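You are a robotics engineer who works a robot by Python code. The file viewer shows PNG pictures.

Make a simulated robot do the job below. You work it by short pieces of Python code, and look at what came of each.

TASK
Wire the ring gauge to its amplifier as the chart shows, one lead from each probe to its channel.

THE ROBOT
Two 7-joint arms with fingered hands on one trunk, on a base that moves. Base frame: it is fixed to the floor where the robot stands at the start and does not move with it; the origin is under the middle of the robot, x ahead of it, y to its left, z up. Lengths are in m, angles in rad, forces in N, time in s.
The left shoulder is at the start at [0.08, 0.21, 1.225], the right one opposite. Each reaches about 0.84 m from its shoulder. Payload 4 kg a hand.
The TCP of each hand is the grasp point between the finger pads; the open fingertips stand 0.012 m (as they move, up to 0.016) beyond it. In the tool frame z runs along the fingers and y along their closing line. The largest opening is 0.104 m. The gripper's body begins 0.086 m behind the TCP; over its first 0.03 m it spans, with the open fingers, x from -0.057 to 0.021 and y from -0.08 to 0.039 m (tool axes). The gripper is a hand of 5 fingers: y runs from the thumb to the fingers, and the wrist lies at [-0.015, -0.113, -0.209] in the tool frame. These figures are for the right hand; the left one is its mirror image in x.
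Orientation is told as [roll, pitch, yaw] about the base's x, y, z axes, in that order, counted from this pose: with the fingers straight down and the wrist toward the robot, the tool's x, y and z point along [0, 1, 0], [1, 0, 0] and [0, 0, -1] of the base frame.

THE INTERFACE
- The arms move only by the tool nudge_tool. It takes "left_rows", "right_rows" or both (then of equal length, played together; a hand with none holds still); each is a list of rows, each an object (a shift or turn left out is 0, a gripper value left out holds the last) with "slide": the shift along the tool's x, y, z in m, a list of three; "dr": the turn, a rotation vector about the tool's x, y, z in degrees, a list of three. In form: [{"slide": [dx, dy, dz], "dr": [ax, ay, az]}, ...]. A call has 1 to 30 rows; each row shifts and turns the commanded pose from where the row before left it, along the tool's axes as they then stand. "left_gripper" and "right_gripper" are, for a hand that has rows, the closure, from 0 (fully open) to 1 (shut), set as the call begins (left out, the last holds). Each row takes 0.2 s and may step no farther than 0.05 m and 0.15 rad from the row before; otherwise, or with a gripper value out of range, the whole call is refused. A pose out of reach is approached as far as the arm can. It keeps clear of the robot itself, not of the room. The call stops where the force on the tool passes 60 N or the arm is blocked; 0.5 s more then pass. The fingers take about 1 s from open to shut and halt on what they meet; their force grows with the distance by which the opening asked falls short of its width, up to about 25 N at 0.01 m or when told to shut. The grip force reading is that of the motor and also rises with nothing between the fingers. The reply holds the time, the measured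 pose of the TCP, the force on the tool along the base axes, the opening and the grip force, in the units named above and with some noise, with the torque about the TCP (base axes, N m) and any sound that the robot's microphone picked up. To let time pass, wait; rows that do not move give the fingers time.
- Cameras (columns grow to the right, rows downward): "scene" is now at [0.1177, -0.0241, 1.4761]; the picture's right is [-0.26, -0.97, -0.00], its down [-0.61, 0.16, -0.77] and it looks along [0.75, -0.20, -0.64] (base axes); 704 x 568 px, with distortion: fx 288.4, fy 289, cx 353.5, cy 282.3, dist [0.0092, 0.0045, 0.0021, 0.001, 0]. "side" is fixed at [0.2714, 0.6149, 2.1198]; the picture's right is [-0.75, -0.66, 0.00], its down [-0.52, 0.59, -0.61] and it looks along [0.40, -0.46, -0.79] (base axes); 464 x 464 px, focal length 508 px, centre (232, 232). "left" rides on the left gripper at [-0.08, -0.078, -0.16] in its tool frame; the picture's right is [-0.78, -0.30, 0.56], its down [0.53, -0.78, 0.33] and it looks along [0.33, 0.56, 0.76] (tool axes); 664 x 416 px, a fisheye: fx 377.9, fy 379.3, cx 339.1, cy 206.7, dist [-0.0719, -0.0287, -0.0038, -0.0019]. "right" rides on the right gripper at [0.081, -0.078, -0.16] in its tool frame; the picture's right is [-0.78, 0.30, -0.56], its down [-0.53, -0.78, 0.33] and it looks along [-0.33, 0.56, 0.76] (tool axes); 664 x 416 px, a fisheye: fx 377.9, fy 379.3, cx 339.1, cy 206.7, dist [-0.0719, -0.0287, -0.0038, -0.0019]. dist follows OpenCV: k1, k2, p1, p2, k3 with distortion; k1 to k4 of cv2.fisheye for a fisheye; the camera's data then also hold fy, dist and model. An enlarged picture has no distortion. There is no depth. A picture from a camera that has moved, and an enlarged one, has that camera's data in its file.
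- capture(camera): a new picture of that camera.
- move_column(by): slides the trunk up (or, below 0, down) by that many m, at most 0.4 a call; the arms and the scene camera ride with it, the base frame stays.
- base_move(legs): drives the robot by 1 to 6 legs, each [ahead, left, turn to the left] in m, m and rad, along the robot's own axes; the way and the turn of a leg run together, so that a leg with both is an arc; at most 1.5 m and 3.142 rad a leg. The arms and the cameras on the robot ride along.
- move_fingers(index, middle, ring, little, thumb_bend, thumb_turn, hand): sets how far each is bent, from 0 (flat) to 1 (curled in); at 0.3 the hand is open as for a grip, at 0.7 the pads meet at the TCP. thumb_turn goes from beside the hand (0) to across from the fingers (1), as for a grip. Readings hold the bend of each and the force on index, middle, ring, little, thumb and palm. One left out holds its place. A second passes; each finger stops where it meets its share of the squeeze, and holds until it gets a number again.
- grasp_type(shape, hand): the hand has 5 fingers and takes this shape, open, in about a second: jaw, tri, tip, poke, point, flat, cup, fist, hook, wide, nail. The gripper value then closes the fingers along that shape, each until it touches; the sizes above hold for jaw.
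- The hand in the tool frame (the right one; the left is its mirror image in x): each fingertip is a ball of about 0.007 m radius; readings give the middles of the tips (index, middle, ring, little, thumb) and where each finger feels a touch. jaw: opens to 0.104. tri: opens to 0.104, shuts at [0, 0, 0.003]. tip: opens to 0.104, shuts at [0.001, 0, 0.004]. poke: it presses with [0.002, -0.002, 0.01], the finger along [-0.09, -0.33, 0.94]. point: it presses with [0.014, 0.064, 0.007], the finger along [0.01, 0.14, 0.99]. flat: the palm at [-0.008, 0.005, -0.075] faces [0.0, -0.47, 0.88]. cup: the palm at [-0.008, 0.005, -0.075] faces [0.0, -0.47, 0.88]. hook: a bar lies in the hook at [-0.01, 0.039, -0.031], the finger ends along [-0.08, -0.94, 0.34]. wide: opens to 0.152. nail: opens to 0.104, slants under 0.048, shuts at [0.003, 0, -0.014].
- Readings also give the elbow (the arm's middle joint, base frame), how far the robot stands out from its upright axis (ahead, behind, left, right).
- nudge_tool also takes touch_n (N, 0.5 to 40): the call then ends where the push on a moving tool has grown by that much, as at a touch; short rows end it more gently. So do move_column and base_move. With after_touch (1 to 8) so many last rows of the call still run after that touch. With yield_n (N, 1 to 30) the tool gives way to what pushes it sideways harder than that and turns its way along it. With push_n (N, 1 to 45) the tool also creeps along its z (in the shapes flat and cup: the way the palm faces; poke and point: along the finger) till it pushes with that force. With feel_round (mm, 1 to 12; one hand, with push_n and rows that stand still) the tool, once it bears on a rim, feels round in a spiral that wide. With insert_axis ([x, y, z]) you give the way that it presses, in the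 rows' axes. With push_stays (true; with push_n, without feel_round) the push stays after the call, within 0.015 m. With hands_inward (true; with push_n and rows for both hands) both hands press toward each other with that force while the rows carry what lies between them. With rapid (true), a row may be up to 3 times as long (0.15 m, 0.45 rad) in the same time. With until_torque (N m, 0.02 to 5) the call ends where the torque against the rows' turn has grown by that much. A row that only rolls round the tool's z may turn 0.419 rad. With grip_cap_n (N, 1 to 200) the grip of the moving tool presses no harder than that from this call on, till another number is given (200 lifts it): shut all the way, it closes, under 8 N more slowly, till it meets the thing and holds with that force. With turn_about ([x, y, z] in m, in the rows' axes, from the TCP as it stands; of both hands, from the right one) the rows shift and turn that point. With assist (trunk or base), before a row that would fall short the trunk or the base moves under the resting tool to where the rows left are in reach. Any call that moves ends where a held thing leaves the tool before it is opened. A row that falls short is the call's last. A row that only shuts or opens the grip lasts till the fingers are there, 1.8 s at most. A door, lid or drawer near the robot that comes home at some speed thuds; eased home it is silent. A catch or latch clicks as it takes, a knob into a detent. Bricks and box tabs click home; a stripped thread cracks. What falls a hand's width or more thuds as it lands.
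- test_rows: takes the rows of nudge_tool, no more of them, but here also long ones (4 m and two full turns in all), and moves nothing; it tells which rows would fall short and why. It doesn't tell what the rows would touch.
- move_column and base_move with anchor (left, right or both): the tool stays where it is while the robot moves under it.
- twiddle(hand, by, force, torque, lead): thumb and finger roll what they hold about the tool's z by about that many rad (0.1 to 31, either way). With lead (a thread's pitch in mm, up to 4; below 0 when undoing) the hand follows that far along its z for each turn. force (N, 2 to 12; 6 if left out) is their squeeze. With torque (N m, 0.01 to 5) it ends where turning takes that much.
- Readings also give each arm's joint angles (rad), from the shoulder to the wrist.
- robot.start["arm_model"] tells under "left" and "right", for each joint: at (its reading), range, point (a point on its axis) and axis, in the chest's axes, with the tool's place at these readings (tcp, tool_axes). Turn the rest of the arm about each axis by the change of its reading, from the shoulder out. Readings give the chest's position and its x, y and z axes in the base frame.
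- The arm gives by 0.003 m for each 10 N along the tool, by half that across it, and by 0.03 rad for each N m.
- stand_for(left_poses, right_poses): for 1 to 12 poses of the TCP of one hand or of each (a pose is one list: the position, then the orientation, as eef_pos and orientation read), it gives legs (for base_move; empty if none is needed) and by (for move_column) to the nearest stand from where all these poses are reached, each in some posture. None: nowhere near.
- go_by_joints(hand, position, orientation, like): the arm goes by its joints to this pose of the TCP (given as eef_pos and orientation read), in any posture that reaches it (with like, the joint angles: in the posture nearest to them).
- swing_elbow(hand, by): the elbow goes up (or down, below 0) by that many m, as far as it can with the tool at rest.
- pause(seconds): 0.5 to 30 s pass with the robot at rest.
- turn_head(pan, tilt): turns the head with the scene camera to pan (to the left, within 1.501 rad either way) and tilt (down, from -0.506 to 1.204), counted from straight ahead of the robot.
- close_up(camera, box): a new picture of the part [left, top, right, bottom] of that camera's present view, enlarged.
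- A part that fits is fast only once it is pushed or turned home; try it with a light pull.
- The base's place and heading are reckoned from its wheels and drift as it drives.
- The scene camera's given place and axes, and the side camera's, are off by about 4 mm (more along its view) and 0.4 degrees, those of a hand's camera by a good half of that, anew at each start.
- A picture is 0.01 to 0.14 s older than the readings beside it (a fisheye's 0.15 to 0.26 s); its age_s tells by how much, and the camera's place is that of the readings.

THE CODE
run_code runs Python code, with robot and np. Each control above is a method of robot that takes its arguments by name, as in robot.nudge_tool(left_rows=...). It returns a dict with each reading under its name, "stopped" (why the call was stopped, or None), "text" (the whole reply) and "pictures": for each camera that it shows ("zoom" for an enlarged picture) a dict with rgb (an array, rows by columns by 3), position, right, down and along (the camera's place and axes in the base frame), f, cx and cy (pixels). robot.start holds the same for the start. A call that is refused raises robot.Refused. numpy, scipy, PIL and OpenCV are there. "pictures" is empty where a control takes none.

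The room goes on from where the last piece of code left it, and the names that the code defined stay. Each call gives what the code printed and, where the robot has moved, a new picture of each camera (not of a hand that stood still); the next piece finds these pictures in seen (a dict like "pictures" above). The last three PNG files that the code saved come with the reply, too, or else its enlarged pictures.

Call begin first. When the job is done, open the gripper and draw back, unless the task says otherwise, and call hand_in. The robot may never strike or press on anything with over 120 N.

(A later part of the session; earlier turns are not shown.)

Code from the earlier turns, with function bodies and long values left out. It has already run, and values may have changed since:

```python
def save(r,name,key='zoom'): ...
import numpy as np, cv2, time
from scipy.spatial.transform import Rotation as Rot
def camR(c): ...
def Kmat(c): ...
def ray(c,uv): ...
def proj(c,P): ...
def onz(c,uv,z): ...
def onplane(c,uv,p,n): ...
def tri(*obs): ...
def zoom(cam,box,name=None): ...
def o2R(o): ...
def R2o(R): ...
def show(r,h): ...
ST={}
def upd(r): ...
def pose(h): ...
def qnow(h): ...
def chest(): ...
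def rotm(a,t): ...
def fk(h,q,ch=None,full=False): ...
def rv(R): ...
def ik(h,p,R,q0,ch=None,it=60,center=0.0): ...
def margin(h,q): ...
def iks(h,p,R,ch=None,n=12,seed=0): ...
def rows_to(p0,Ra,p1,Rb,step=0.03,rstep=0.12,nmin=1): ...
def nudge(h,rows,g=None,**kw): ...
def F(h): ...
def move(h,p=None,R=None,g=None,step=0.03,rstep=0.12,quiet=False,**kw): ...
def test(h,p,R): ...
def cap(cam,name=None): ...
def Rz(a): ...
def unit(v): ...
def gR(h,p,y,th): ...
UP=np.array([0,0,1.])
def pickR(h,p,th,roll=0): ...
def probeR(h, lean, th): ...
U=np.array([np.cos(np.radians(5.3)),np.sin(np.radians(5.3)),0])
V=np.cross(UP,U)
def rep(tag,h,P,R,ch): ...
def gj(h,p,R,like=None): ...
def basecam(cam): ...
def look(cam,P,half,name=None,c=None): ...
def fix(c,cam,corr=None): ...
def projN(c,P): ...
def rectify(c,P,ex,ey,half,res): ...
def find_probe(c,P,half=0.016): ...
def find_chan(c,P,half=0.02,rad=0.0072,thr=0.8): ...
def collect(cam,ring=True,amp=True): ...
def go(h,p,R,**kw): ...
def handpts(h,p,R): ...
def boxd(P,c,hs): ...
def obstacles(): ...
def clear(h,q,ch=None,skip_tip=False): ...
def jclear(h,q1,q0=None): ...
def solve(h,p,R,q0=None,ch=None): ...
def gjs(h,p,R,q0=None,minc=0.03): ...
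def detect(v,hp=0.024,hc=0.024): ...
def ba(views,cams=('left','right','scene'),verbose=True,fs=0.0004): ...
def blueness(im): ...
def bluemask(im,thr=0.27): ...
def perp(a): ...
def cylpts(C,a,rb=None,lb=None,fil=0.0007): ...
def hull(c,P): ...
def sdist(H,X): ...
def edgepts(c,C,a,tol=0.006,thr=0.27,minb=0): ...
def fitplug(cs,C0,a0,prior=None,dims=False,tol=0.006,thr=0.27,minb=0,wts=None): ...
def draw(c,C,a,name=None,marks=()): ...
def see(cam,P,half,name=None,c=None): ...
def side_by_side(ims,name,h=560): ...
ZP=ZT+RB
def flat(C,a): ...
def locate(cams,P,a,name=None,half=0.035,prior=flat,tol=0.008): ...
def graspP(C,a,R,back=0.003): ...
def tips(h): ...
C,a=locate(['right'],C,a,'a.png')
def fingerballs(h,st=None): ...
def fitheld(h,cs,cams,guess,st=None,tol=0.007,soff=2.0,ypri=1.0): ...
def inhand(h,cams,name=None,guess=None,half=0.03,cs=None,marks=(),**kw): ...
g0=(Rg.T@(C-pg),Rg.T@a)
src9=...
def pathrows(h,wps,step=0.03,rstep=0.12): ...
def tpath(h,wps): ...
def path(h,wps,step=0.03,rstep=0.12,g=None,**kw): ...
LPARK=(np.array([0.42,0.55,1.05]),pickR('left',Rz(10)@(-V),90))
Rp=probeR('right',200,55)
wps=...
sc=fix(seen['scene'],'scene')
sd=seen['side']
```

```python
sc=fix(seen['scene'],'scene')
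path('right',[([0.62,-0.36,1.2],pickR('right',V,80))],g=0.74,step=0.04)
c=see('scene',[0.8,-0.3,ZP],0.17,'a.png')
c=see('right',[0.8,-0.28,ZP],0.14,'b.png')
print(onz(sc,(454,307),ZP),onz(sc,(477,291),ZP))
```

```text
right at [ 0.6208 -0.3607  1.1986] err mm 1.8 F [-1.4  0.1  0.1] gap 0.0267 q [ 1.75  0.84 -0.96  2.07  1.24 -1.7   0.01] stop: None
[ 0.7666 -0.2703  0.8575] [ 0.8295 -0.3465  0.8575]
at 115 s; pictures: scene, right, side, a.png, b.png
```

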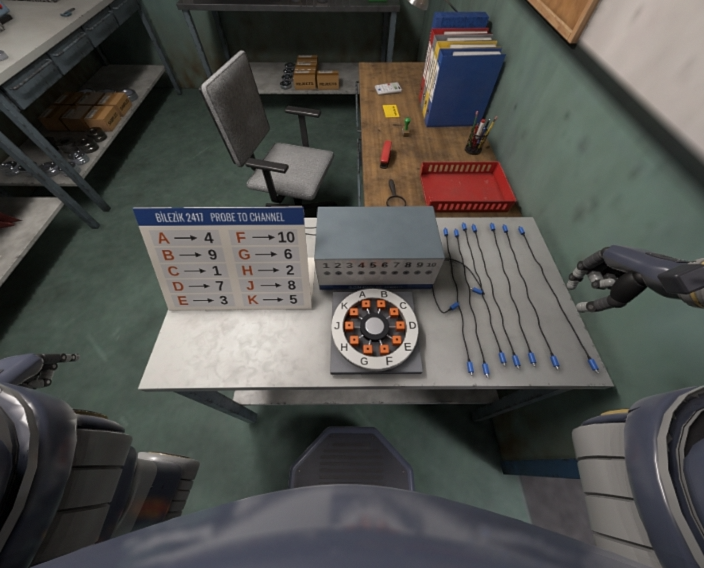

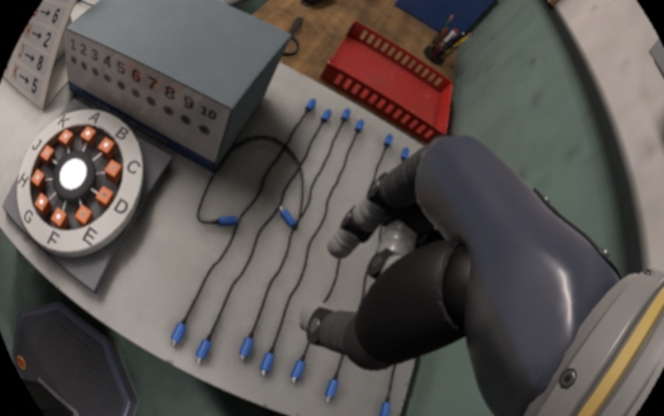

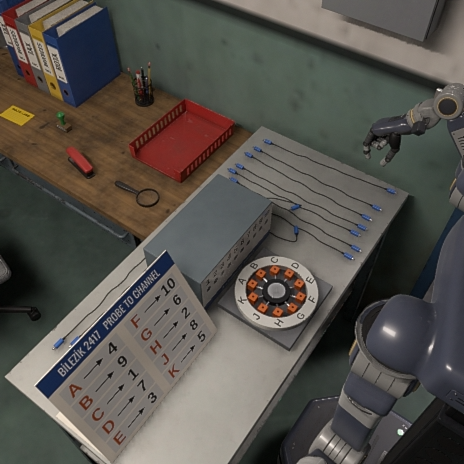

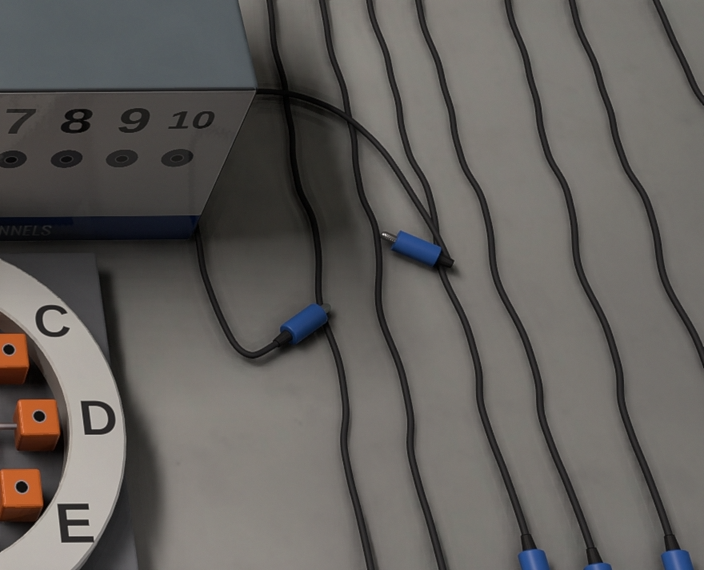

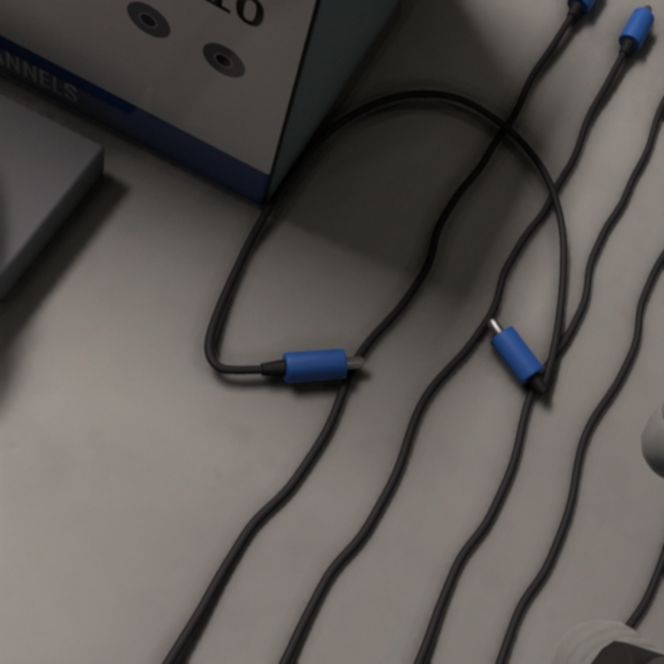

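```python
src10=r'''
def camT(h):
    s=-1 if h=='left' else 1
    c=dict(robot.start['pictures'][h]); c.pop('rgb'); p=np.array(robot.start[h+'_eef_pos']); R=o2R(robot.start[h+'_orientation'])
    c['position']=R.T@(c['position']-p)
    for k in('right','down','along'): c[k]=R.T@c[k]
    return c
CT={h:camT(h) for h in('left','right')}
def other(h): return 'left' if h=='right' else 'right'
def armpts(h,q,ch=None):
    p,R,P,A=fk(h,q,ch,True); return handpts(h,p,R)+[(P[3],0.065),((P[3]+P[5])/2,0.055),((P[3]+3*P[5])/4,0.055),((3*P[3]+P[5])/4,0.055),(P[5],0.06),((P[1]+P[3])/2,0.06)]
def observer(h,T,az,el,d,avoid=None,q0=None,top=3):
    T=np.array(T,float); q0=qnow(h) if q0 is None else q0
    v=-np.array([np.cos(np.radians(el))*np.cos(np.radians(az)),np.cos(np.radians(el))*np.sin(np.radians(az)),np.sin(np.radians(el))]); Pc=T-v*d
    avoid=avoid if avoid is not None else armpts(other(h),qnow(other(h))); out=[]
    for uv in [(470,110),(470,260),(560,130),(560,260),(380,70)]:
        uv=uv if h=='left' else (678-uv[0],uv[1])
        o,dt=ray(CT[h],uv); Ra=Rot.align_vectors([v],[dt])[0].as_matrix()
        for roll in range(0,360,20):
            R=Rot.from_rotvec(v*np.radians(roll)).as_matrix()@Ra; p=Pc-R@o
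            hp=handpts(h,p,R)+[(p+R@np.array([0,s*0.06,0]),0.012) for s in(1,-1)]
            c1=min(boxd(x,*b)-r for x,r in hp for b in obstacles().values()); c2=min(np.linalg.norm(x-y)-r-s for x,r in hp for y,s in avoid)
            if c1<0.035 or c2<0.04: continue
            q,e=ik(h,p,R,q0,center=0.5,it=45)
            if e>0.001: continue
            ap=armpts(h,q); c2=min(np.linalg.norm(x-y)-r-s for x,r in ap for y,s in avoid); c1=min(c1,clear(h,q)[0])
            cp,cR=chest(); body=min(np.linalg.norm((x-cp)[:2])-r-0.15 for x,r in ap[:9])
            if c1<0.035 or c2<0.04 or body<0.0: continue
            sc=min(margin(h,q),0.4)+2*min(c1,0.09)+2*min(c2,0.1)-0.06*np.abs(q-q0).sum()
            out.append((round(sc,2),p,R,q,round(c1,3),round(c2,3),uv))
    out.sort(key=lambda o:-o[0])
    for o in out[:top]: print('obs',o[0],np.round(o[1],3),np.round(o[3],2),o[4:])
    return out
'''
open('lib10.py','w').write(src10); exec(src10)
C2,a2=locate(['scene'],np.array([0.589,-0.295,ZP]),-U)
TH=55; Rg=pickR('right',a2,TH); pg=graspP(C2,a2,Rg,0.002)
upd(robot.move_column(by=-0.05))
path('right',[(pg+UP*0.12,pickR('right',a2,70)),(pg+UP*0.012,Rg)],g=0.74)
t0=time.time(); ob=observer('left',C2,150,22,0.3); print(time.time()-t0)
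```

```text
plug [ 0.5889 -0.295   0.8575] [-0.9984 -0.0563  0.    ] [(163, 0.86)]
right at [ 0.592  -0.2934  0.8737] err mm 1.7 F [-0.3 -1.4  0.6] gap 0.0267 q [ 1.05  0.86 -1.52  0.83  1.6  -1.77 -1.52] stop: None
2.7083616256713867
at 120 s; pictures: scene, right, left, side, 218_zoom.png
```

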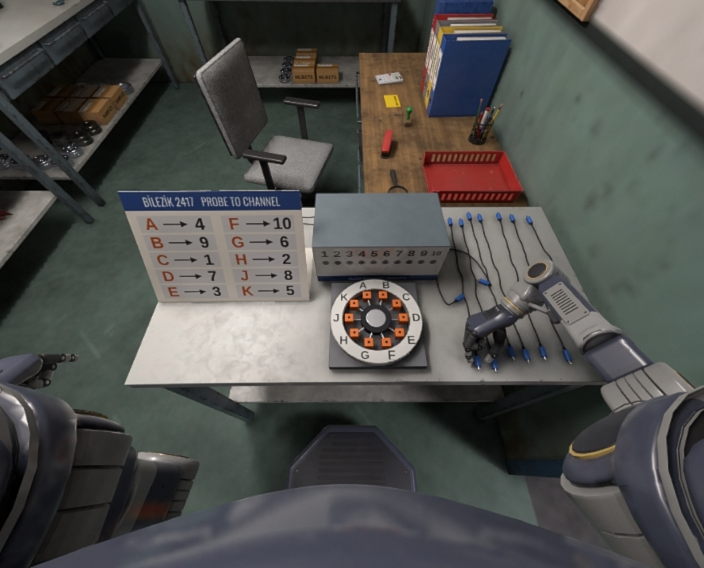

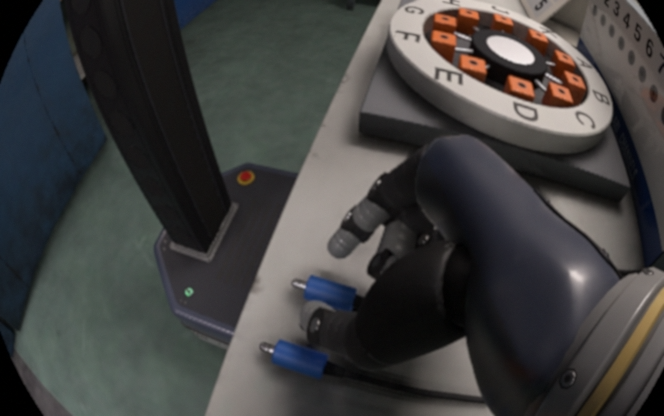

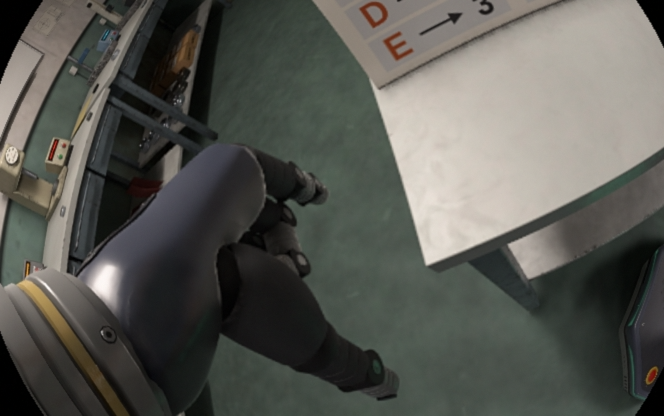

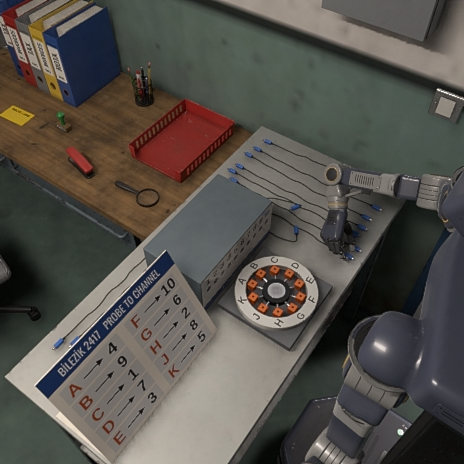

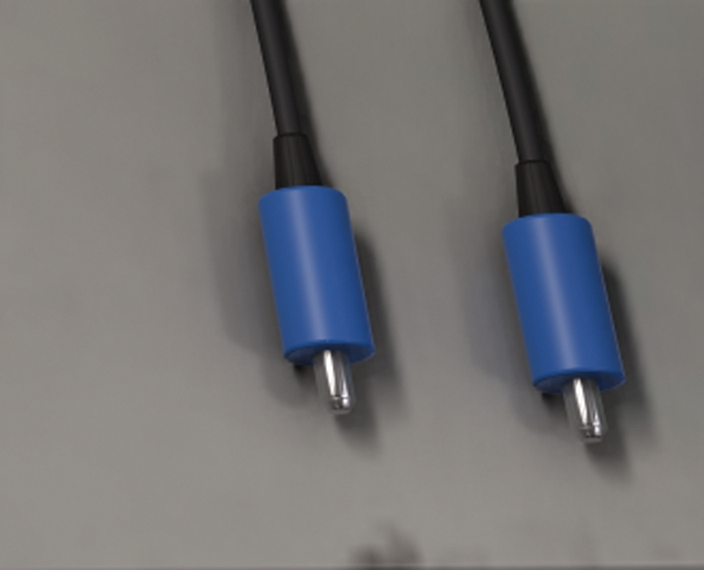

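```python
for az,el,d in [(135,20,0.33),(120,20,0.33),(120,28,0.36),(140,30,0.3),(105,25,0.38)]:
    print(az,el,d); ob=observer('left',C2,az,el,d,top=2)
```

```text
135 20 0.33
120 20 0.33
120 28 0.36
140 30 0.3
105 25 0.38
obs 0.39 [ 0.502 -0.156  1.037] [ 0.3  -0.04 -0.93  1.8   1.16 -1.34 -2.69] (np.float64(0.098), np.float64(0.165), (560, 260))
at 120 s; pictures: none, as the robot has not moved
```

```python
src10=src10.replace("body=min(np.linalg.norm((x-cp)[:2])-r-0.15 for x,r in ap[:9])","body=min(np.linalg.norm((x-cp)[:2])-r-(0.13 if x[2]>cp[2]-0.27 else 0.03) for x,r in ap[:9])")
src10=src10.replace("if e>0.001: continue","if e>0.001: q,e=ik(h,p,R,np.array([0.3,0.3,-0.8,1.7,0.8,-1.2,0]),center=0.5,it=60)\n            if e>0.001: continue")
open('lib10.py','w').write(src10); exec(src10)
for az,el,d in [(145,22,0.3),(135,20,0.33),(120,22,0.33)]:
    print(az,el,d); ob=observer('left',C2,az,el,d,top=2)
    if ob: break
if ob:
    o=ob[0]; print(jclear('left',o[3]), tpath('left',[([0.5,0.2,1.1],None),(o[1],o[2])]))
```

```text
145 22 0.3
obs 0.4 [ 0.421 -0.309  0.905] [-0.96  0.61 -1.32  1.15 -0.21 -1.04 -1.21] (0.121, np.float64(0.141), (560, 260))
obs 0.38 [ 0.532 -0.224  1.001] [-0.98  0.49 -1.04  1.2  -0.86 -1.43 -0.53] (np.float64(0.102), np.float64(0.097), (380, 70))
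(-0.013, 'chartlow', 1) left hand would fall short: row 1, 2 (row 1: the arm would meet the robot's body; short by 0.145 m and 0.0 rad; another posture of the arm reaches the last pose; with assist the robot looks for a place from which the rows are in reach)
at 120 s; pictures: scene, side
```

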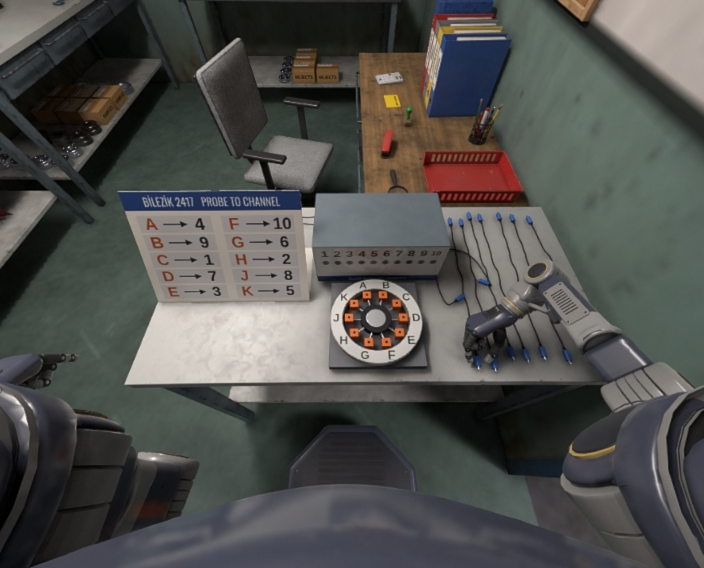

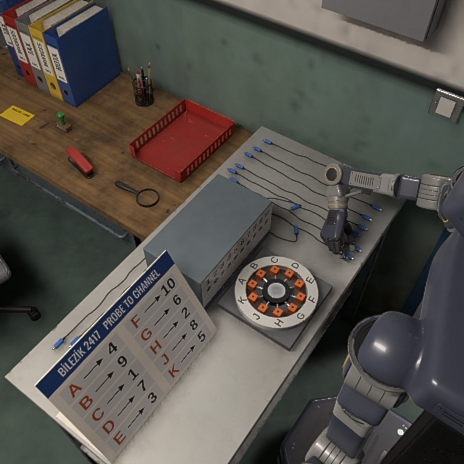

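```python
o=ob[1]
Rm=pickR('left',-V,80)
w=[([0.58,0.35,1.12],Rm),([0.62,0.05,1.10],pickR('left',Rz(-40)@(-V),80)),(o[1]+np.array([0,0.06,0.04]),o[2]),(o[1],o[2])]
if path('left',w,step=0.04,rstep=0.14):
    see('left',C2+UP*0.01,0.045,'a.png')
```

```text
left at [ 0.5318 -0.2248  1.0006] err mm 1.2 F [ 0.  -1.2  0.7] gap 0.1042 q [-0.87  0.87 -1.71  1.21 -0.3  -1.65 -0.21] stop: None
at 130 s; pictures: scene, left, side, a.png
```

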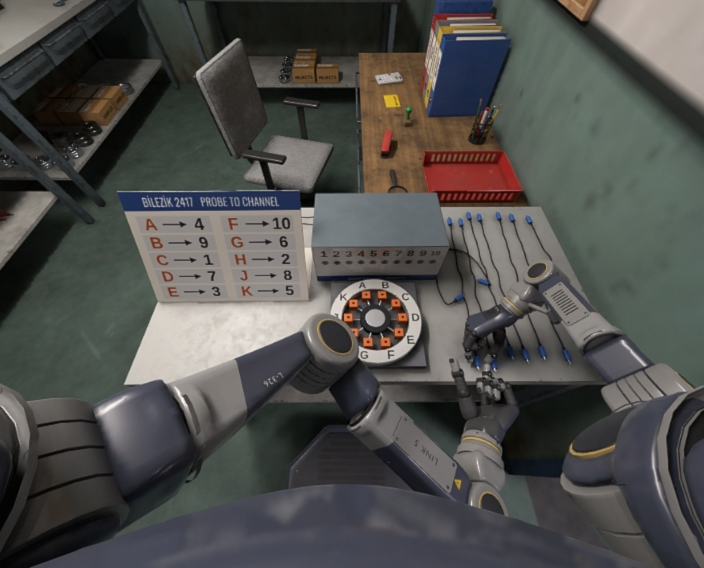

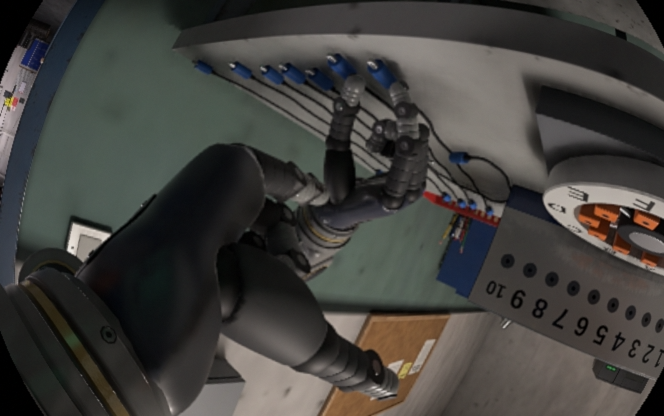

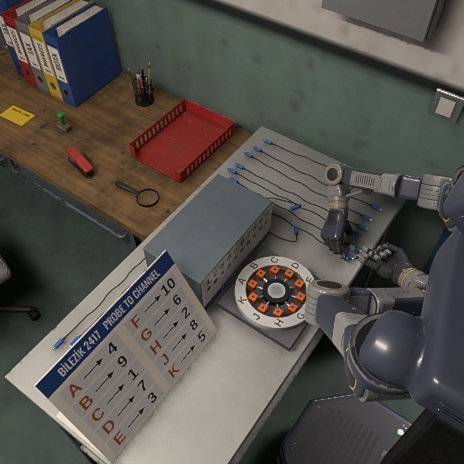

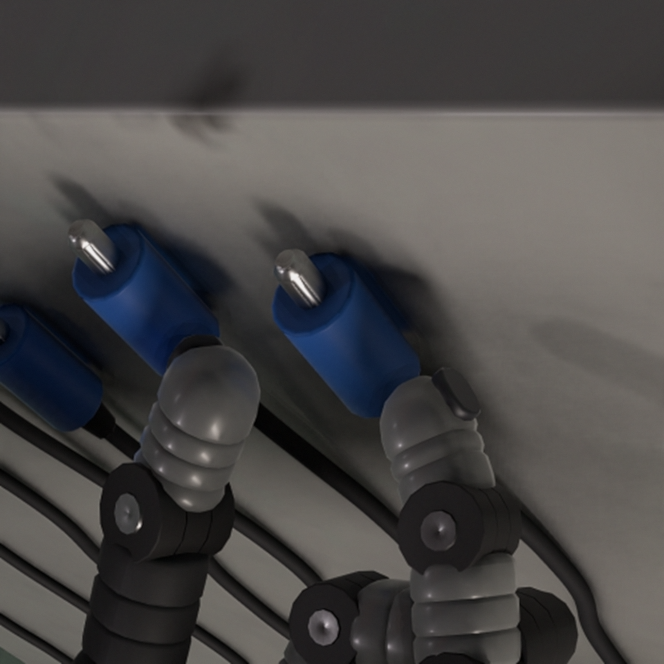

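```python
src11=r'''
def upright(c,P,half,n=280):
    d=unit(np.array(P)-c['position']); ex=unit(np.cross(d,UP)); ey=np.cross(d,ex)
    return rectify(c,P,ex,ey,half,half/n)
def uview(cam,P,half): return upright(see(cam,P,half*1.25),P,half)
'''
open('lib11.py','w').write(src11); exec(src11)
C2,a2=locate(['right'],C2,a2)
Rg=pickR('right',a2,TH); pg=graspP(C2,a2,Rg,0.002); print(pg)
move('right',pg+UP*0.006,Rg)
r=move('right',pg-UP*0.004,Rg,step=0.002,touch_n=3.0); print(tips('right'),ST['right_finger forces'])
ims=[uview('left',C2+UP*0.005,0.035)]
r=nudge('right',[{}]*5,g=1.0,grip_cap_n=5,push_n=3,insert_axis=list(pose('right')[1].T@(-UP))); show(r,'right'); print(ST['right_finger forces'],ST['right_gripper_force'],F('right'),tips('right'))
ims.append(uview('left',C2+UP*0.005,0.035))
p,R=pose('right'); move('right',p+UP*0.012,step=0.004); show(ST,'right'); print(ST['right_finger forces'],tips('right'))
ims.append(uview('left',C2+UP*0.015,0.035))
side_by_side(ims,'a.png')
```

```text
plug [ 0.5914 -0.2946  0.8574] [-0.9979 -0.0653  0.0017] [(169, 0.77)]
[ 0.5955 -0.2937  0.8606]
right at [ 0.5952 -0.2932  0.8666] err mm 0.6 deg 0.3 F [-0.1  0.1 -0.3] stop: None
right at [ 0.5949 -0.2944  0.8627] err mm 6.2 deg 0.2 F [0.1 0.2 0.4] stop: stopped in row 5 (right hand): the force on the tool changed by as much as was asked; the commanded pose now lies on the row's line, as far along as the tool got
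(array([ 0.591 , -0.2743,  0.8596]), array([ 0.595 , -0.3152,  0.8599])) [0.0, 0.0, 0.0, 0.0, 0.5, 0.0]
None gap 0.0089 bend [0.66, 0.99, 1.0, 1.0, 0.66, 1.0] pos [0.5948, -0.2944, 0.8622] 
 tips [[0.0018, 0.0108, 0.0042], [-0.0073, -0.002, -0.0554], [-0.0255, -0.0056, -0.066], [-0.0373, -0.0058, -0.0696], [0.0007, -0.012, 0.003]]
[4.7, 0.1, 0.0, 0.0, 5.9, 0.1] 5.6 [ 1.4 -0.2  1.9] (array([ 0.5902, -0.2839,  0.8597]), array([ 0.5933, -0.3065,  0.8602]))
right at [ 0.5963 -0.2928  0.8733] err mm 2.4 deg 0.0 F [ 0.7 -0.6  0. ] stop: None
None gap 0.0076 bend [0.65, 0.98, 0.99, 1.0, 0.66, 1.0] pos [0.5963, -0.2928, 0.8733] 
 tips [[0.0004, 0.011, 0.0047], [-0.0075, -0.004, -0.0541], [-0.0257, -0.0054, -0.0624], [-0.0358, -0.0067, -0.0673], [-0.0008, -0.0133, 0.0027]]
[2.9, 0.0, 0.1, 0.0, 2.8, 0.1] (array([ 0.5926, -0.282 ,  0.8696]), array([ 0.5963, -0.3061,  0.8707]))
at 136 s; pictures: scene, right, side, a.png
```

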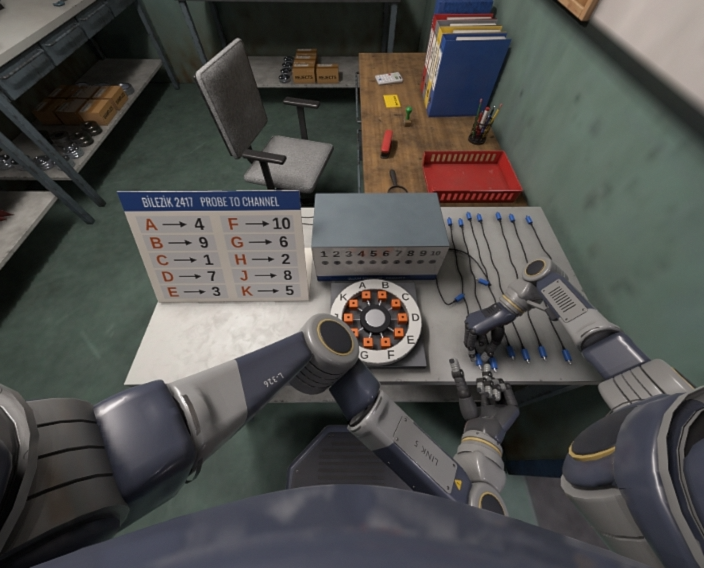

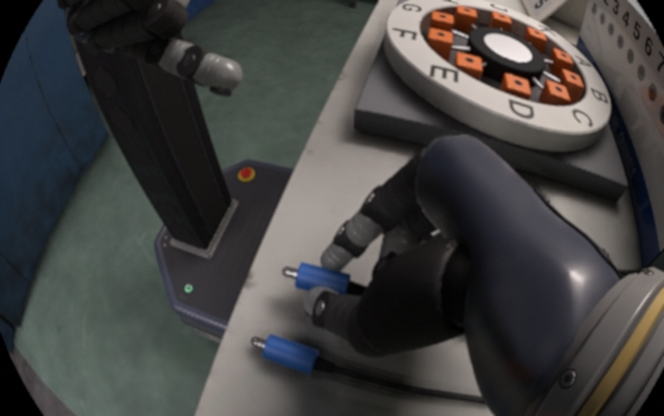

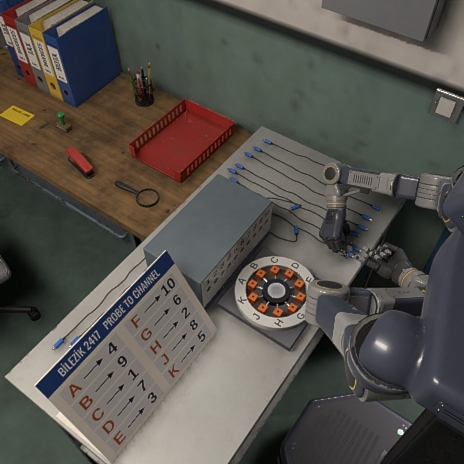

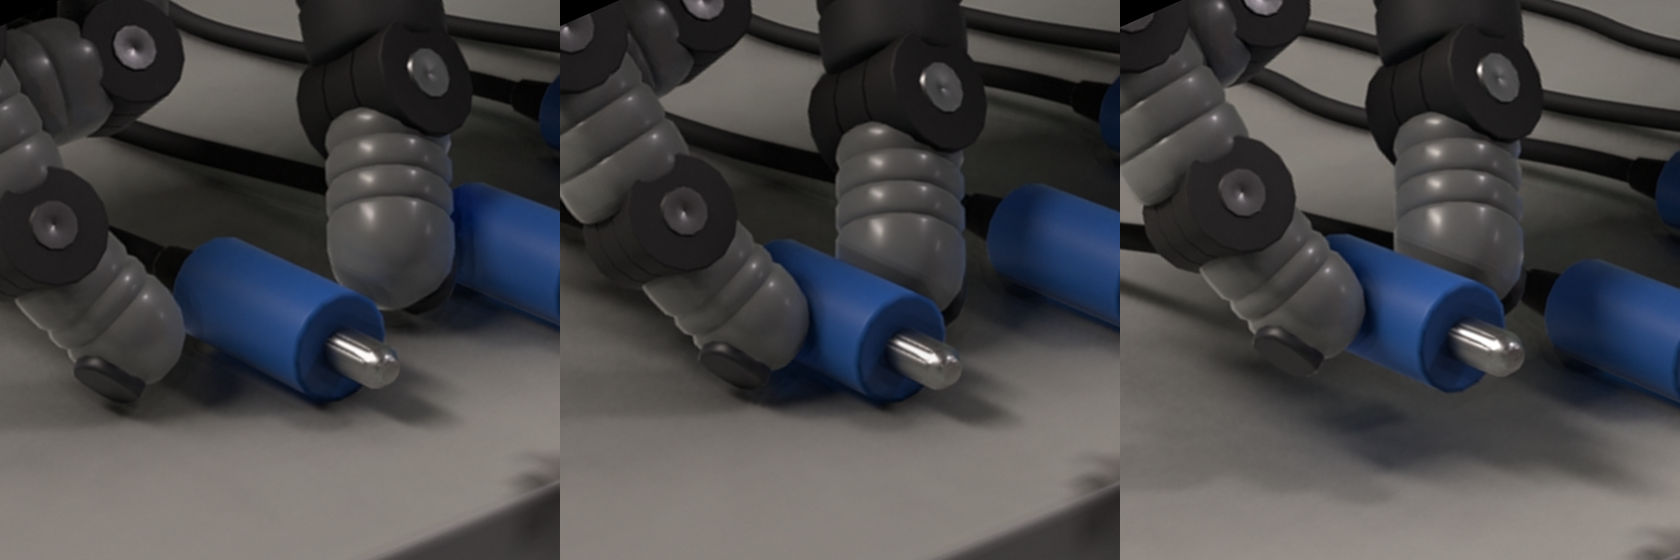

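```python
ims=[]
for i in range(3):
    r=upd(robot.pause(seconds=4)); print(r['stopped'],ST['right_finger_gap'],ST['right_finger forces'],ST['right_gripper_force'],ST['right_fingertips'][0],ST['right_fingertips'][4])
    ims.append(uview('left',C2+UP*0.015,0.035))
side_by_side(ims,'a.png'); print(r['text'][-900:])
```

```text
None 0.0076 [2.8, 0.0, 0.0, 0.0, 2.8, 0.0] 2.4 [0.0004, 0.011, 0.0047] [-0.0008, -0.0133, 0.0027]
None 0.0076 [2.8, 0.0, 0.0, 0.0, 2.8, 0.0] 2.8 [0.0004, 0.011, 0.0047] [-0.0008, -0.0133, 0.0027]
None 0.0076 [2.8, 0.0, 0.0, 0.0, 2.7, 0.0] 2.8 [0.0004, 0.011, 0.0047] [-0.0008, -0.0133, 0.0027]
orce: [-0.3, 0.0, 0.2]
right_mean force: [-0.01, -0.1, -0.13]
right_moment: [0.0, -0.01, -0.02]
right_finger_gap: 0.0076
right_gripper_force: 2.8
right_shape: tip
right_bend: [0.65, 0.98, 0.99, 1.0, 0.66, 1.0]
right_finger forces: [2.8, 0.0, 0.0, 0.0, 2.7, 0.0]
right_fingertips: [[0.0004, 0.011, 0.0047], [-0.0075, -0.004, -0.0541], [-0.0257, -0.0054, -0.0624], [-0.0358, -0.0067, -0.0673], [-0.0008, -0.0133, 0.0027]]
right_touch: [[0.0001, 0.0062, 0.0055], -, -, -, [-0.0012, -0.0067, 0.0043]]
right_joint angles: [1.028, 0.866, -1.503, 0.826, 1.585, -1.772, -1.511]
right_elbow: [0.4495, -0.4051, 1.1486]
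trunk travel left (down, up): [-0.719, 0.121]
robot x, y, heading: [0.2388, -0.0113, 0.087]
stands out: [0.518, 0.27, 0.298, 0.49]
chest position: [0.2425, -0.011, 1.3429]
chest axes: [[0.9964, 0.0843, -0.0019], [-0.0843, 0.9964, 0.0019], [0.002, -0.0017, 1.0]]
head pan, tilt: [-0.002, 1.0]
at 148 s; pictures: scene, side, a.png
```

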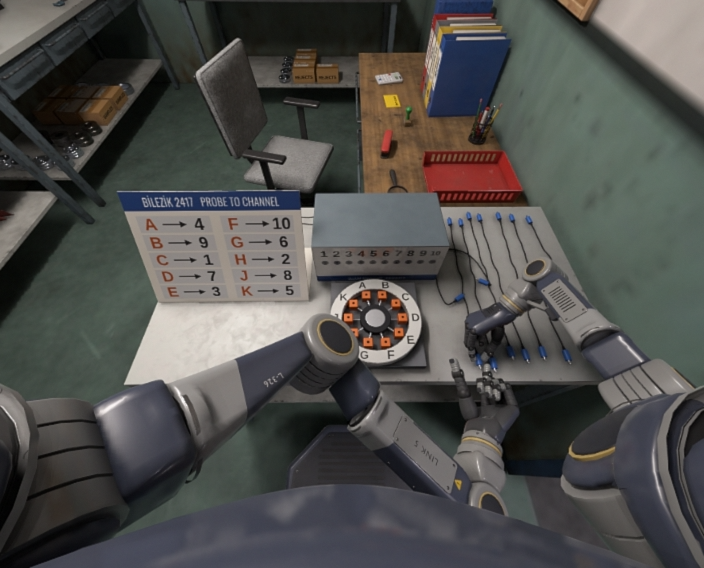

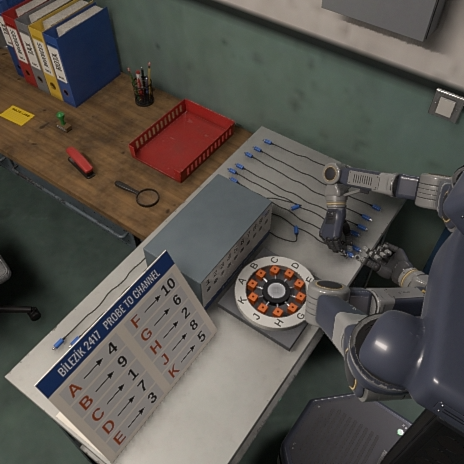

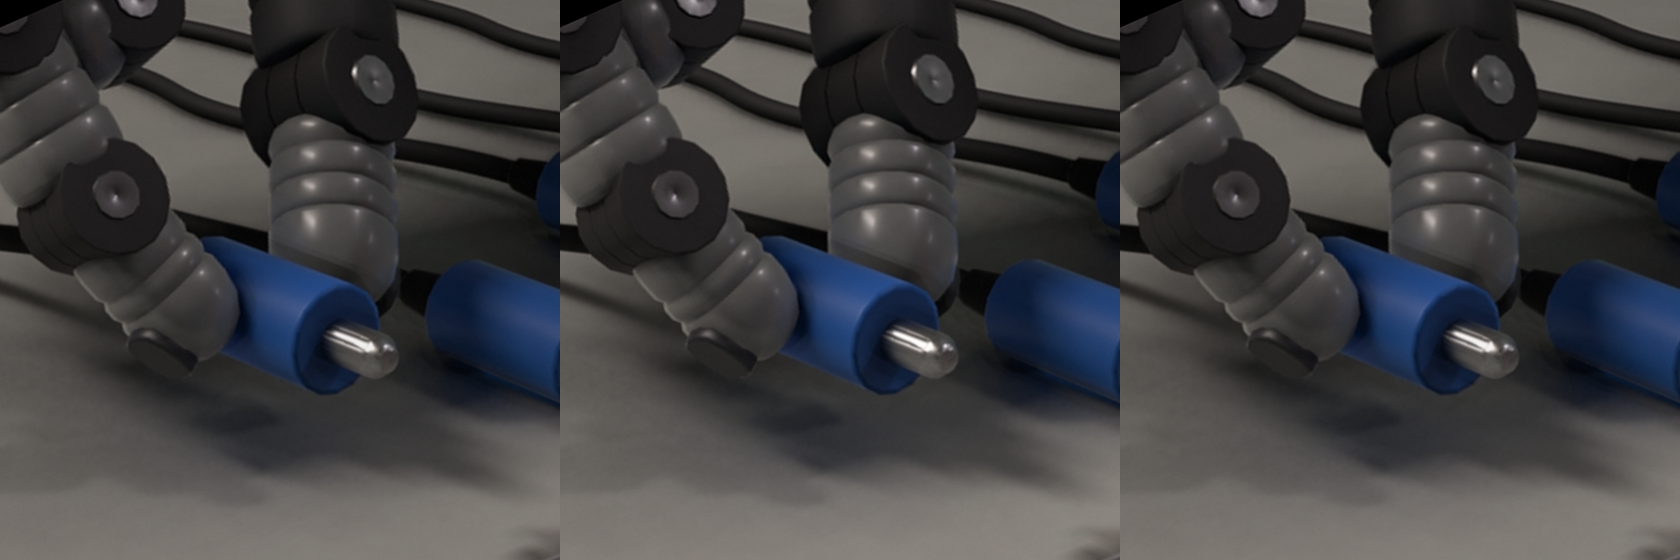

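```python
def gs(h='right',tag=''):
    t=np.array(ST[h+'_fingertips']); tc=ST.get(h+'_touch')
    print(tag,'gap',ST[h+'_finger_gap'],'f',ST[h+'_finger forces'],'tips',t[0],t[4],'touch',tc, ST['stopped'] or '')
def upd(r):
    for h in('left','right'):
        if h+'_eef_pos' in r and h+'_touch' not in r: ST.pop(h+'_touch',None)
    ST.update({k:v for k,v in r.items() if k not in('pictures',)}); return r
def jig(h,n=4,amp=0.008):
    R=pose(h)[1]; rows=[]
    for i in range(n):
        for d in (V,-V,UP,-UP): rows.append({'slide':list(R.T@d*amp)})
    return nudge(h,rows)
ims=[]
for cap_ in [8,15]:
    nudge('right',[{}]*4,g=1.0,grip_cap_n=cap_); gs(tag=cap_)
    for k in range(2): jig('right'); gs(tag='jig')
    ims.append(uview('left',C2+UP*0.015,0.035))
side_by_side(ims,'a.png')
```

```text
8 gap 0.0076 f [3.4, 0.0, 0.1, 0.0, 3.3, 0.0] tips [0.001  0.0119 0.0044] [ 0.0015 -0.0133  0.0048] touch [[-0.0008, 0.0057, 0.0048], None, None, None, [0.0001, -0.0062, 0.0049]] 
jig gap 0.0076 f [3.3, 0.1, 0.0, 0.0, 3.3, 0.0] tips [0.001  0.0119 0.0044] [ 0.0015 -0.0133  0.0048] touch [[-0.0002, 0.0063, 0.0052], None, None, None, [-0.0001, -0.007, 0.0047]] 
jig gap 0.0081 f [3.4, 0.0, 0.0, 0.0, 3.3, 0.0] tips [0.001  0.0119 0.0044] [-0.0012 -0.0127  0.0025] touch [[0.0003, 0.0068, 0.0051], None, None, None, [-0.0013, -0.0065, 0.0053]] 
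15 gap 0.009 f [5.5, 0.0, 0.0, 0.1, 5.0, 0.0] tips [0.001  0.0119 0.0044] [ 0.0004 -0.0119  0.0026] touch [[0.0008, 0.006, 0.0046], None, None, None, [-0.0007, -0.007, 0.0047]] 
jig gap 0.009 f [5.5, 0.0, 0.0, 0.0, 5.1, 0.0] tips [0.001  0.0119 0.0044] [ 0.0013 -0.0124  0.0024] touch [[-0.0002, 0.0057, 0.0038], None, None, None, [-0.0012, -0.0069, 0.0055]] 
jig gap 0.009 f [5.6, 0.1, 0.1, 0.0, 5.0, 0.0] tips [0.001  0.0119 0.0044] [ 0.0013 -0.0124  0.0024] touch [[-0.0001, 0.0058, 0.0047], None, None, None, [-0.0013, -0.0063, 0.005]]
at 164 s; pictures: scene, side, a.png
```

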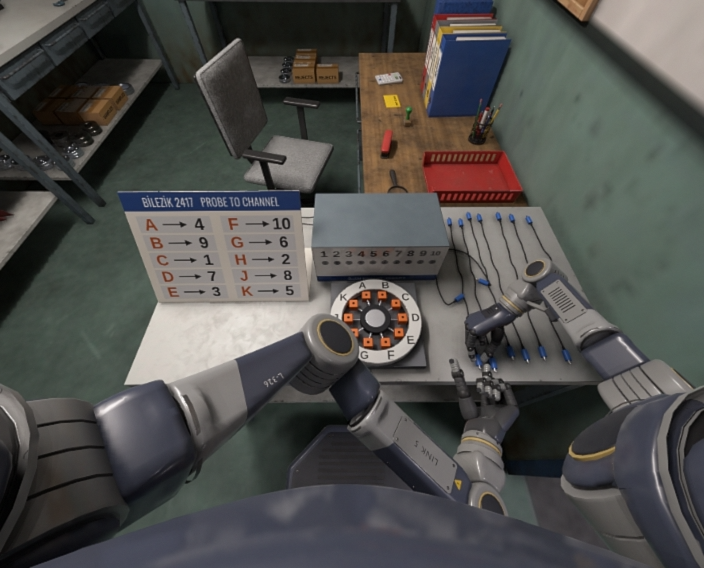

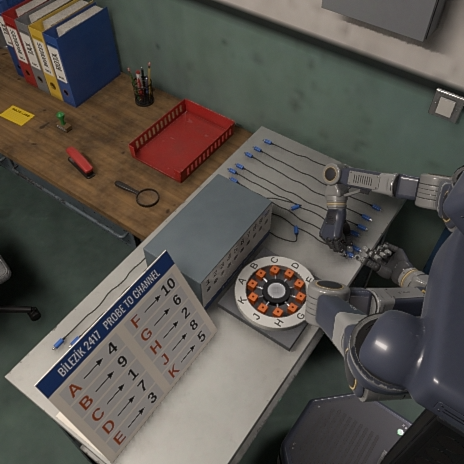

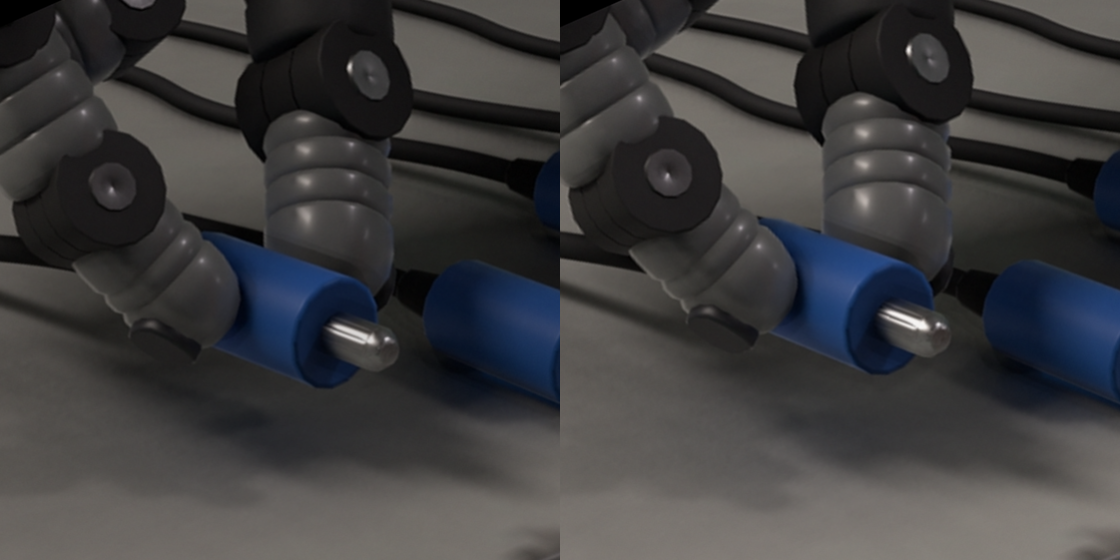

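```python
p,R=pose('right')
move('right',p-UP*0.012,step=0.003,touch_n=1.5)
nudge('right',[{}]*2,g=0.74)
p,R=pose('right'); move('right',p+UP*0.04)
upd(robot.grasp_type(shape='nail',hand='right'))
nudge('right',[{}]*2,g=0.76); gs()
C2,a2=locate(['left','scene'],C2,a2)
t=np.array(ST['right_fingertips']); TIPN=(t[0]+t[4])/2; print(TIPN)
TH=62; Rg=pickR('right',a2,TH); pg=C2+np.array([0.0025,0,0])-a2*0.002-Rg@TIPN
move('right',pg+UP*0.008,Rg)
r=move('right',pg-UP*0.004,Rg,step=0.002,touch_n=2.5); print(tips('right')); gs()
side_by_side([uview('left',C2+UP*0.015,0.05),see('right',C2,0.04)['rgb']],'a.png')
```

```text
right at [ 0.5973 -0.2928  0.8638] err mm 3.5 deg 0.2 F [ 0.2 -0.6  1.2] stop: stopped in row 5 (right hand): the force on the tool changed by as much as was asked; the commanded pose now lies on the row's line, as far along as the tool got
right at [ 0.5961 -0.2932  0.9037] err mm 1.1 deg 0.1 F [ 0.  -0.2 -0.1] stop: None
 gap 0.0241 f [0.0, 0.0, 0.1, 0.0, 0.0, 0.0] tips [ 0.0018  0.0193 -0.0137] [ 0.0021 -0.0205 -0.0151] touch None 
plug [ 0.5907 -0.2917  0.8575] [-0.994  -0.1091 -0.0035] [(183, 0.56), (172, 0.11)]
[ 0.0019 -0.0006 -0.0144]
right at [ 0.5904 -0.2909  0.8537] err mm 1.9 deg 0.3 F [1.2 1.4 5.9] stop: None
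right at [ 0.5909 -0.291   0.8536] err mm 13.7 deg 0.4 F [-0.8  0.5  3. ] stop: stopped in row 3 (right hand): the force on the tool changed by as much as was asked; the commanded pose now lies on the row's line, as far along as the tool got
(array([ 0.5935, -0.2712,  0.8664]), array([ 0.5984, -0.3109,  0.8686]))
 gap 0.0251 f [0.0, 0.0, 0.0, 0.0, 2.8, 0.1] tips [ 0.0018  0.0193 -0.0137] [ 0.0023 -0.0207 -0.0156] touch [None, None, None, None, [-0.0028, -0.0421, -0.0128]] stopped in row 3 (right hand): the force on the tool changed by as much as was asked; the commanded pose now lies on the row's line, as far along as the tool got
at 174 s; pictures: scene, right, side, a.png
```

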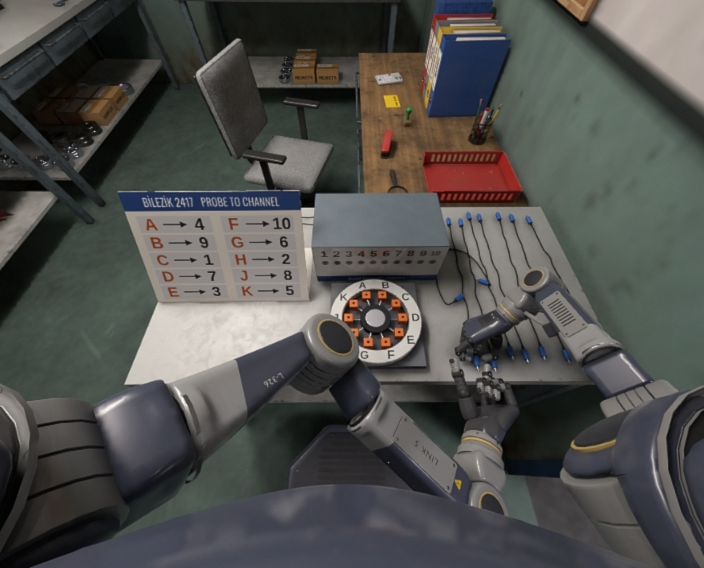

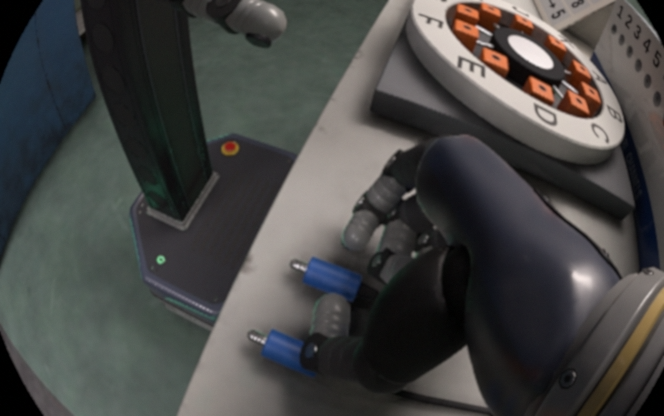

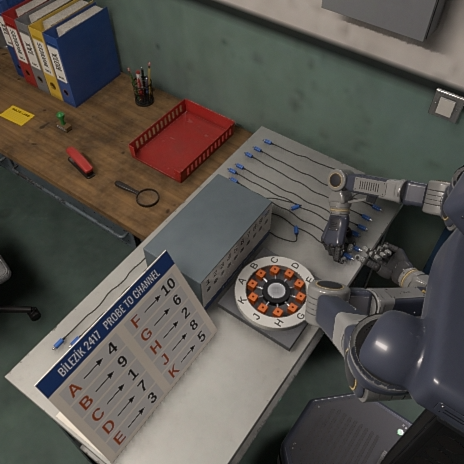

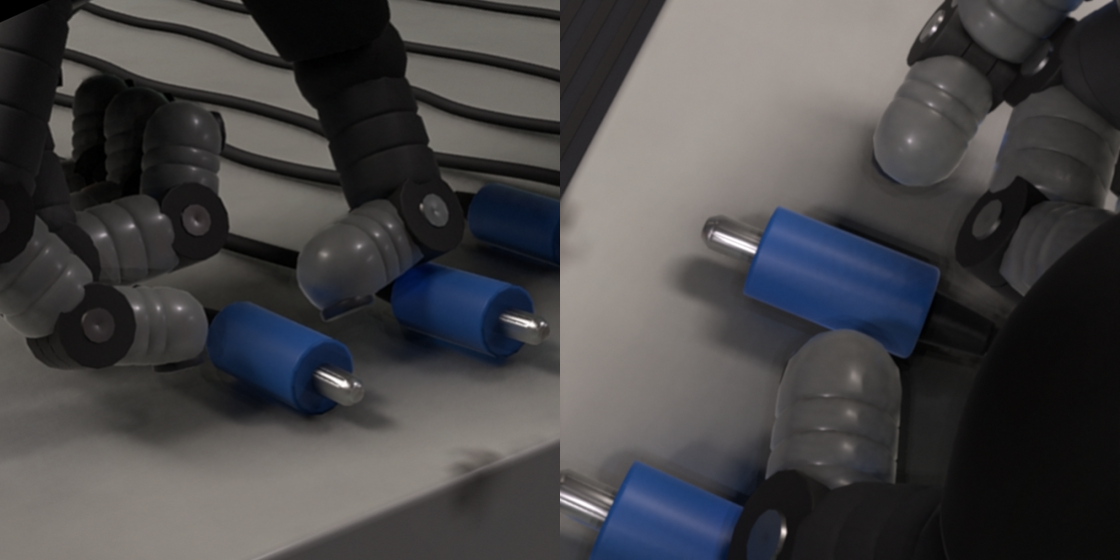

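```python
p,R=pose('right'); move('right',p+UP*0.045)
upd(robot.grasp_type(shape='tip',hand='right')); nudge('right',[{}]*2,g=0.76)
def down(h): return [float(x) for x in pose(h)[1].T@(-UP)]
def trygrasp(C,a,th,roll=0,push=5,capn=12,back=0.002,h='right'):
    t=np.array(ST[h+'_fingertips']); mid=(t[0]+t[4])/2 if ST[h+'_shape']!='tri' else ((t[0]+t[1])/2+t[4])/2
    Rg=pickR(h,a,th,roll); pg=C-a*back-Rg@mid
    move(h,pg+UP*0.02,Rg,quiet=True); move(h,pg+UP*0.007,Rg,quiet=True)
    move(h,pg-UP*0.004,Rg,step=0.002,touch_n=2.5,quiet=True); print(tips(h)); gs(h,'touch')
    nudge(h,[{}]*4,push_n=push,insert_axis=down(h)); print(tips(h),F(h)); gs(h,'press')
    nudge(h,[{}]*5,g=1.0,grip_cap_n=capn,push_n=push,insert_axis=down(h)); print(tips(h),F(h)); gs(h,'shut')
    im=uview('left',C+UP*0.005,0.03)
    p,R=pose(h); move(h,p+UP*0.012,step=0.004,quiet=True); gs(h,'lift')
    return [im,uview('left',C+UP*0.015,0.03)]
C2,a2=locate(['right'],C2,a2)
ims=trygrasp(C2,a2,88)
jig('right'); gs(tag='jig'); ims.append(uview('left',C2+UP*0.015,0.03))
side_by_side(ims,'a.png')
```

```text
right at [ 0.591  -0.2917  0.8979] err mm 1.0 deg 0.8 F [ 0.   0.4 -0.9] stop: None
plug [ 0.5917 -0.2936  0.8575] [-0.9993 -0.0377  0.0008] [(203, 0.66)]
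right at [ 0.5942 -0.2912  0.8624] err mm 7.7 deg 0.3 F [-0.1  0.1  0.5] stop: stopped in row 5 (right hand): the force on the tool changed by as much as was asked; the commanded pose now lies on the row's line, as far along as the tool got
(array([ 0.5931, -0.2723,  0.8583]), array([ 0.5946, -0.3115,  0.8598]))
touch gap 0.0255 f [0.4, 0.0, 0.1, 0.1, 0.1, 0.0] tips [0.0002 0.0189 0.0041] [ 0.0003 -0.0203  0.0026] touch [[0.0032, 0.0213, 0.0132], None, None, None, None] stopped in row 5 (right hand): the force on the tool changed by as much as was asked; the commanded pose now lies on the row's line, as far along as the tool got
(array([ 0.5939, -0.2756,  0.8586]), array([ 0.5948, -0.3088,  0.8599])) [0.3 0.8 2.2]
press gap 0.0248 f [2.3, 0.0, 0.1, 0.0, 0.2, 0.0] tips [-0.0006  0.0157  0.0034] [-0.0002 -0.0175  0.002 ] touch [[0.0024, 0.0169, 0.0113], None, None, None, None] 
(array([ 0.5929, -0.2815,  0.8585]), array([ 0.5943, -0.3041,  0.86  ])) [ 0.4 -0.4  5.2]
shut gap 0.0149 f [12.7, 0.0, 0.1, 0.0, 9.5, 0.0] tips [0.0005 0.0099 0.0034] [ 0.0001 -0.0127  0.0019] touch [[0.002, 0.007, 0.0052], None, None, None, [-0.0001, -0.0083, 0.0031]] 
lift gap 0.0143 f [8.6, 0.0, 0.0, 0.0, 8.2, 0.1] tips [0.0014 0.0112 0.0028] [ 0.0005 -0.0121  0.0024] touch [[0.0017, 0.0065, 0.0046], None, None, None, [0.0, -0.007, 0.0029]] 
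jig gap 0.0142 f [8.5, 0.0, 0.1, 0.1, 8.3, 0.0] tips [0.0014 0.0112 0.0028] [ 0.0005 -0.0121  0.0024] touch [[0.0016, 0.0069, 0.0044], None, None, None, [0.0003, -0.007, 0.0025]]
at 190 s; pictures: scene, right, side, a.png
```

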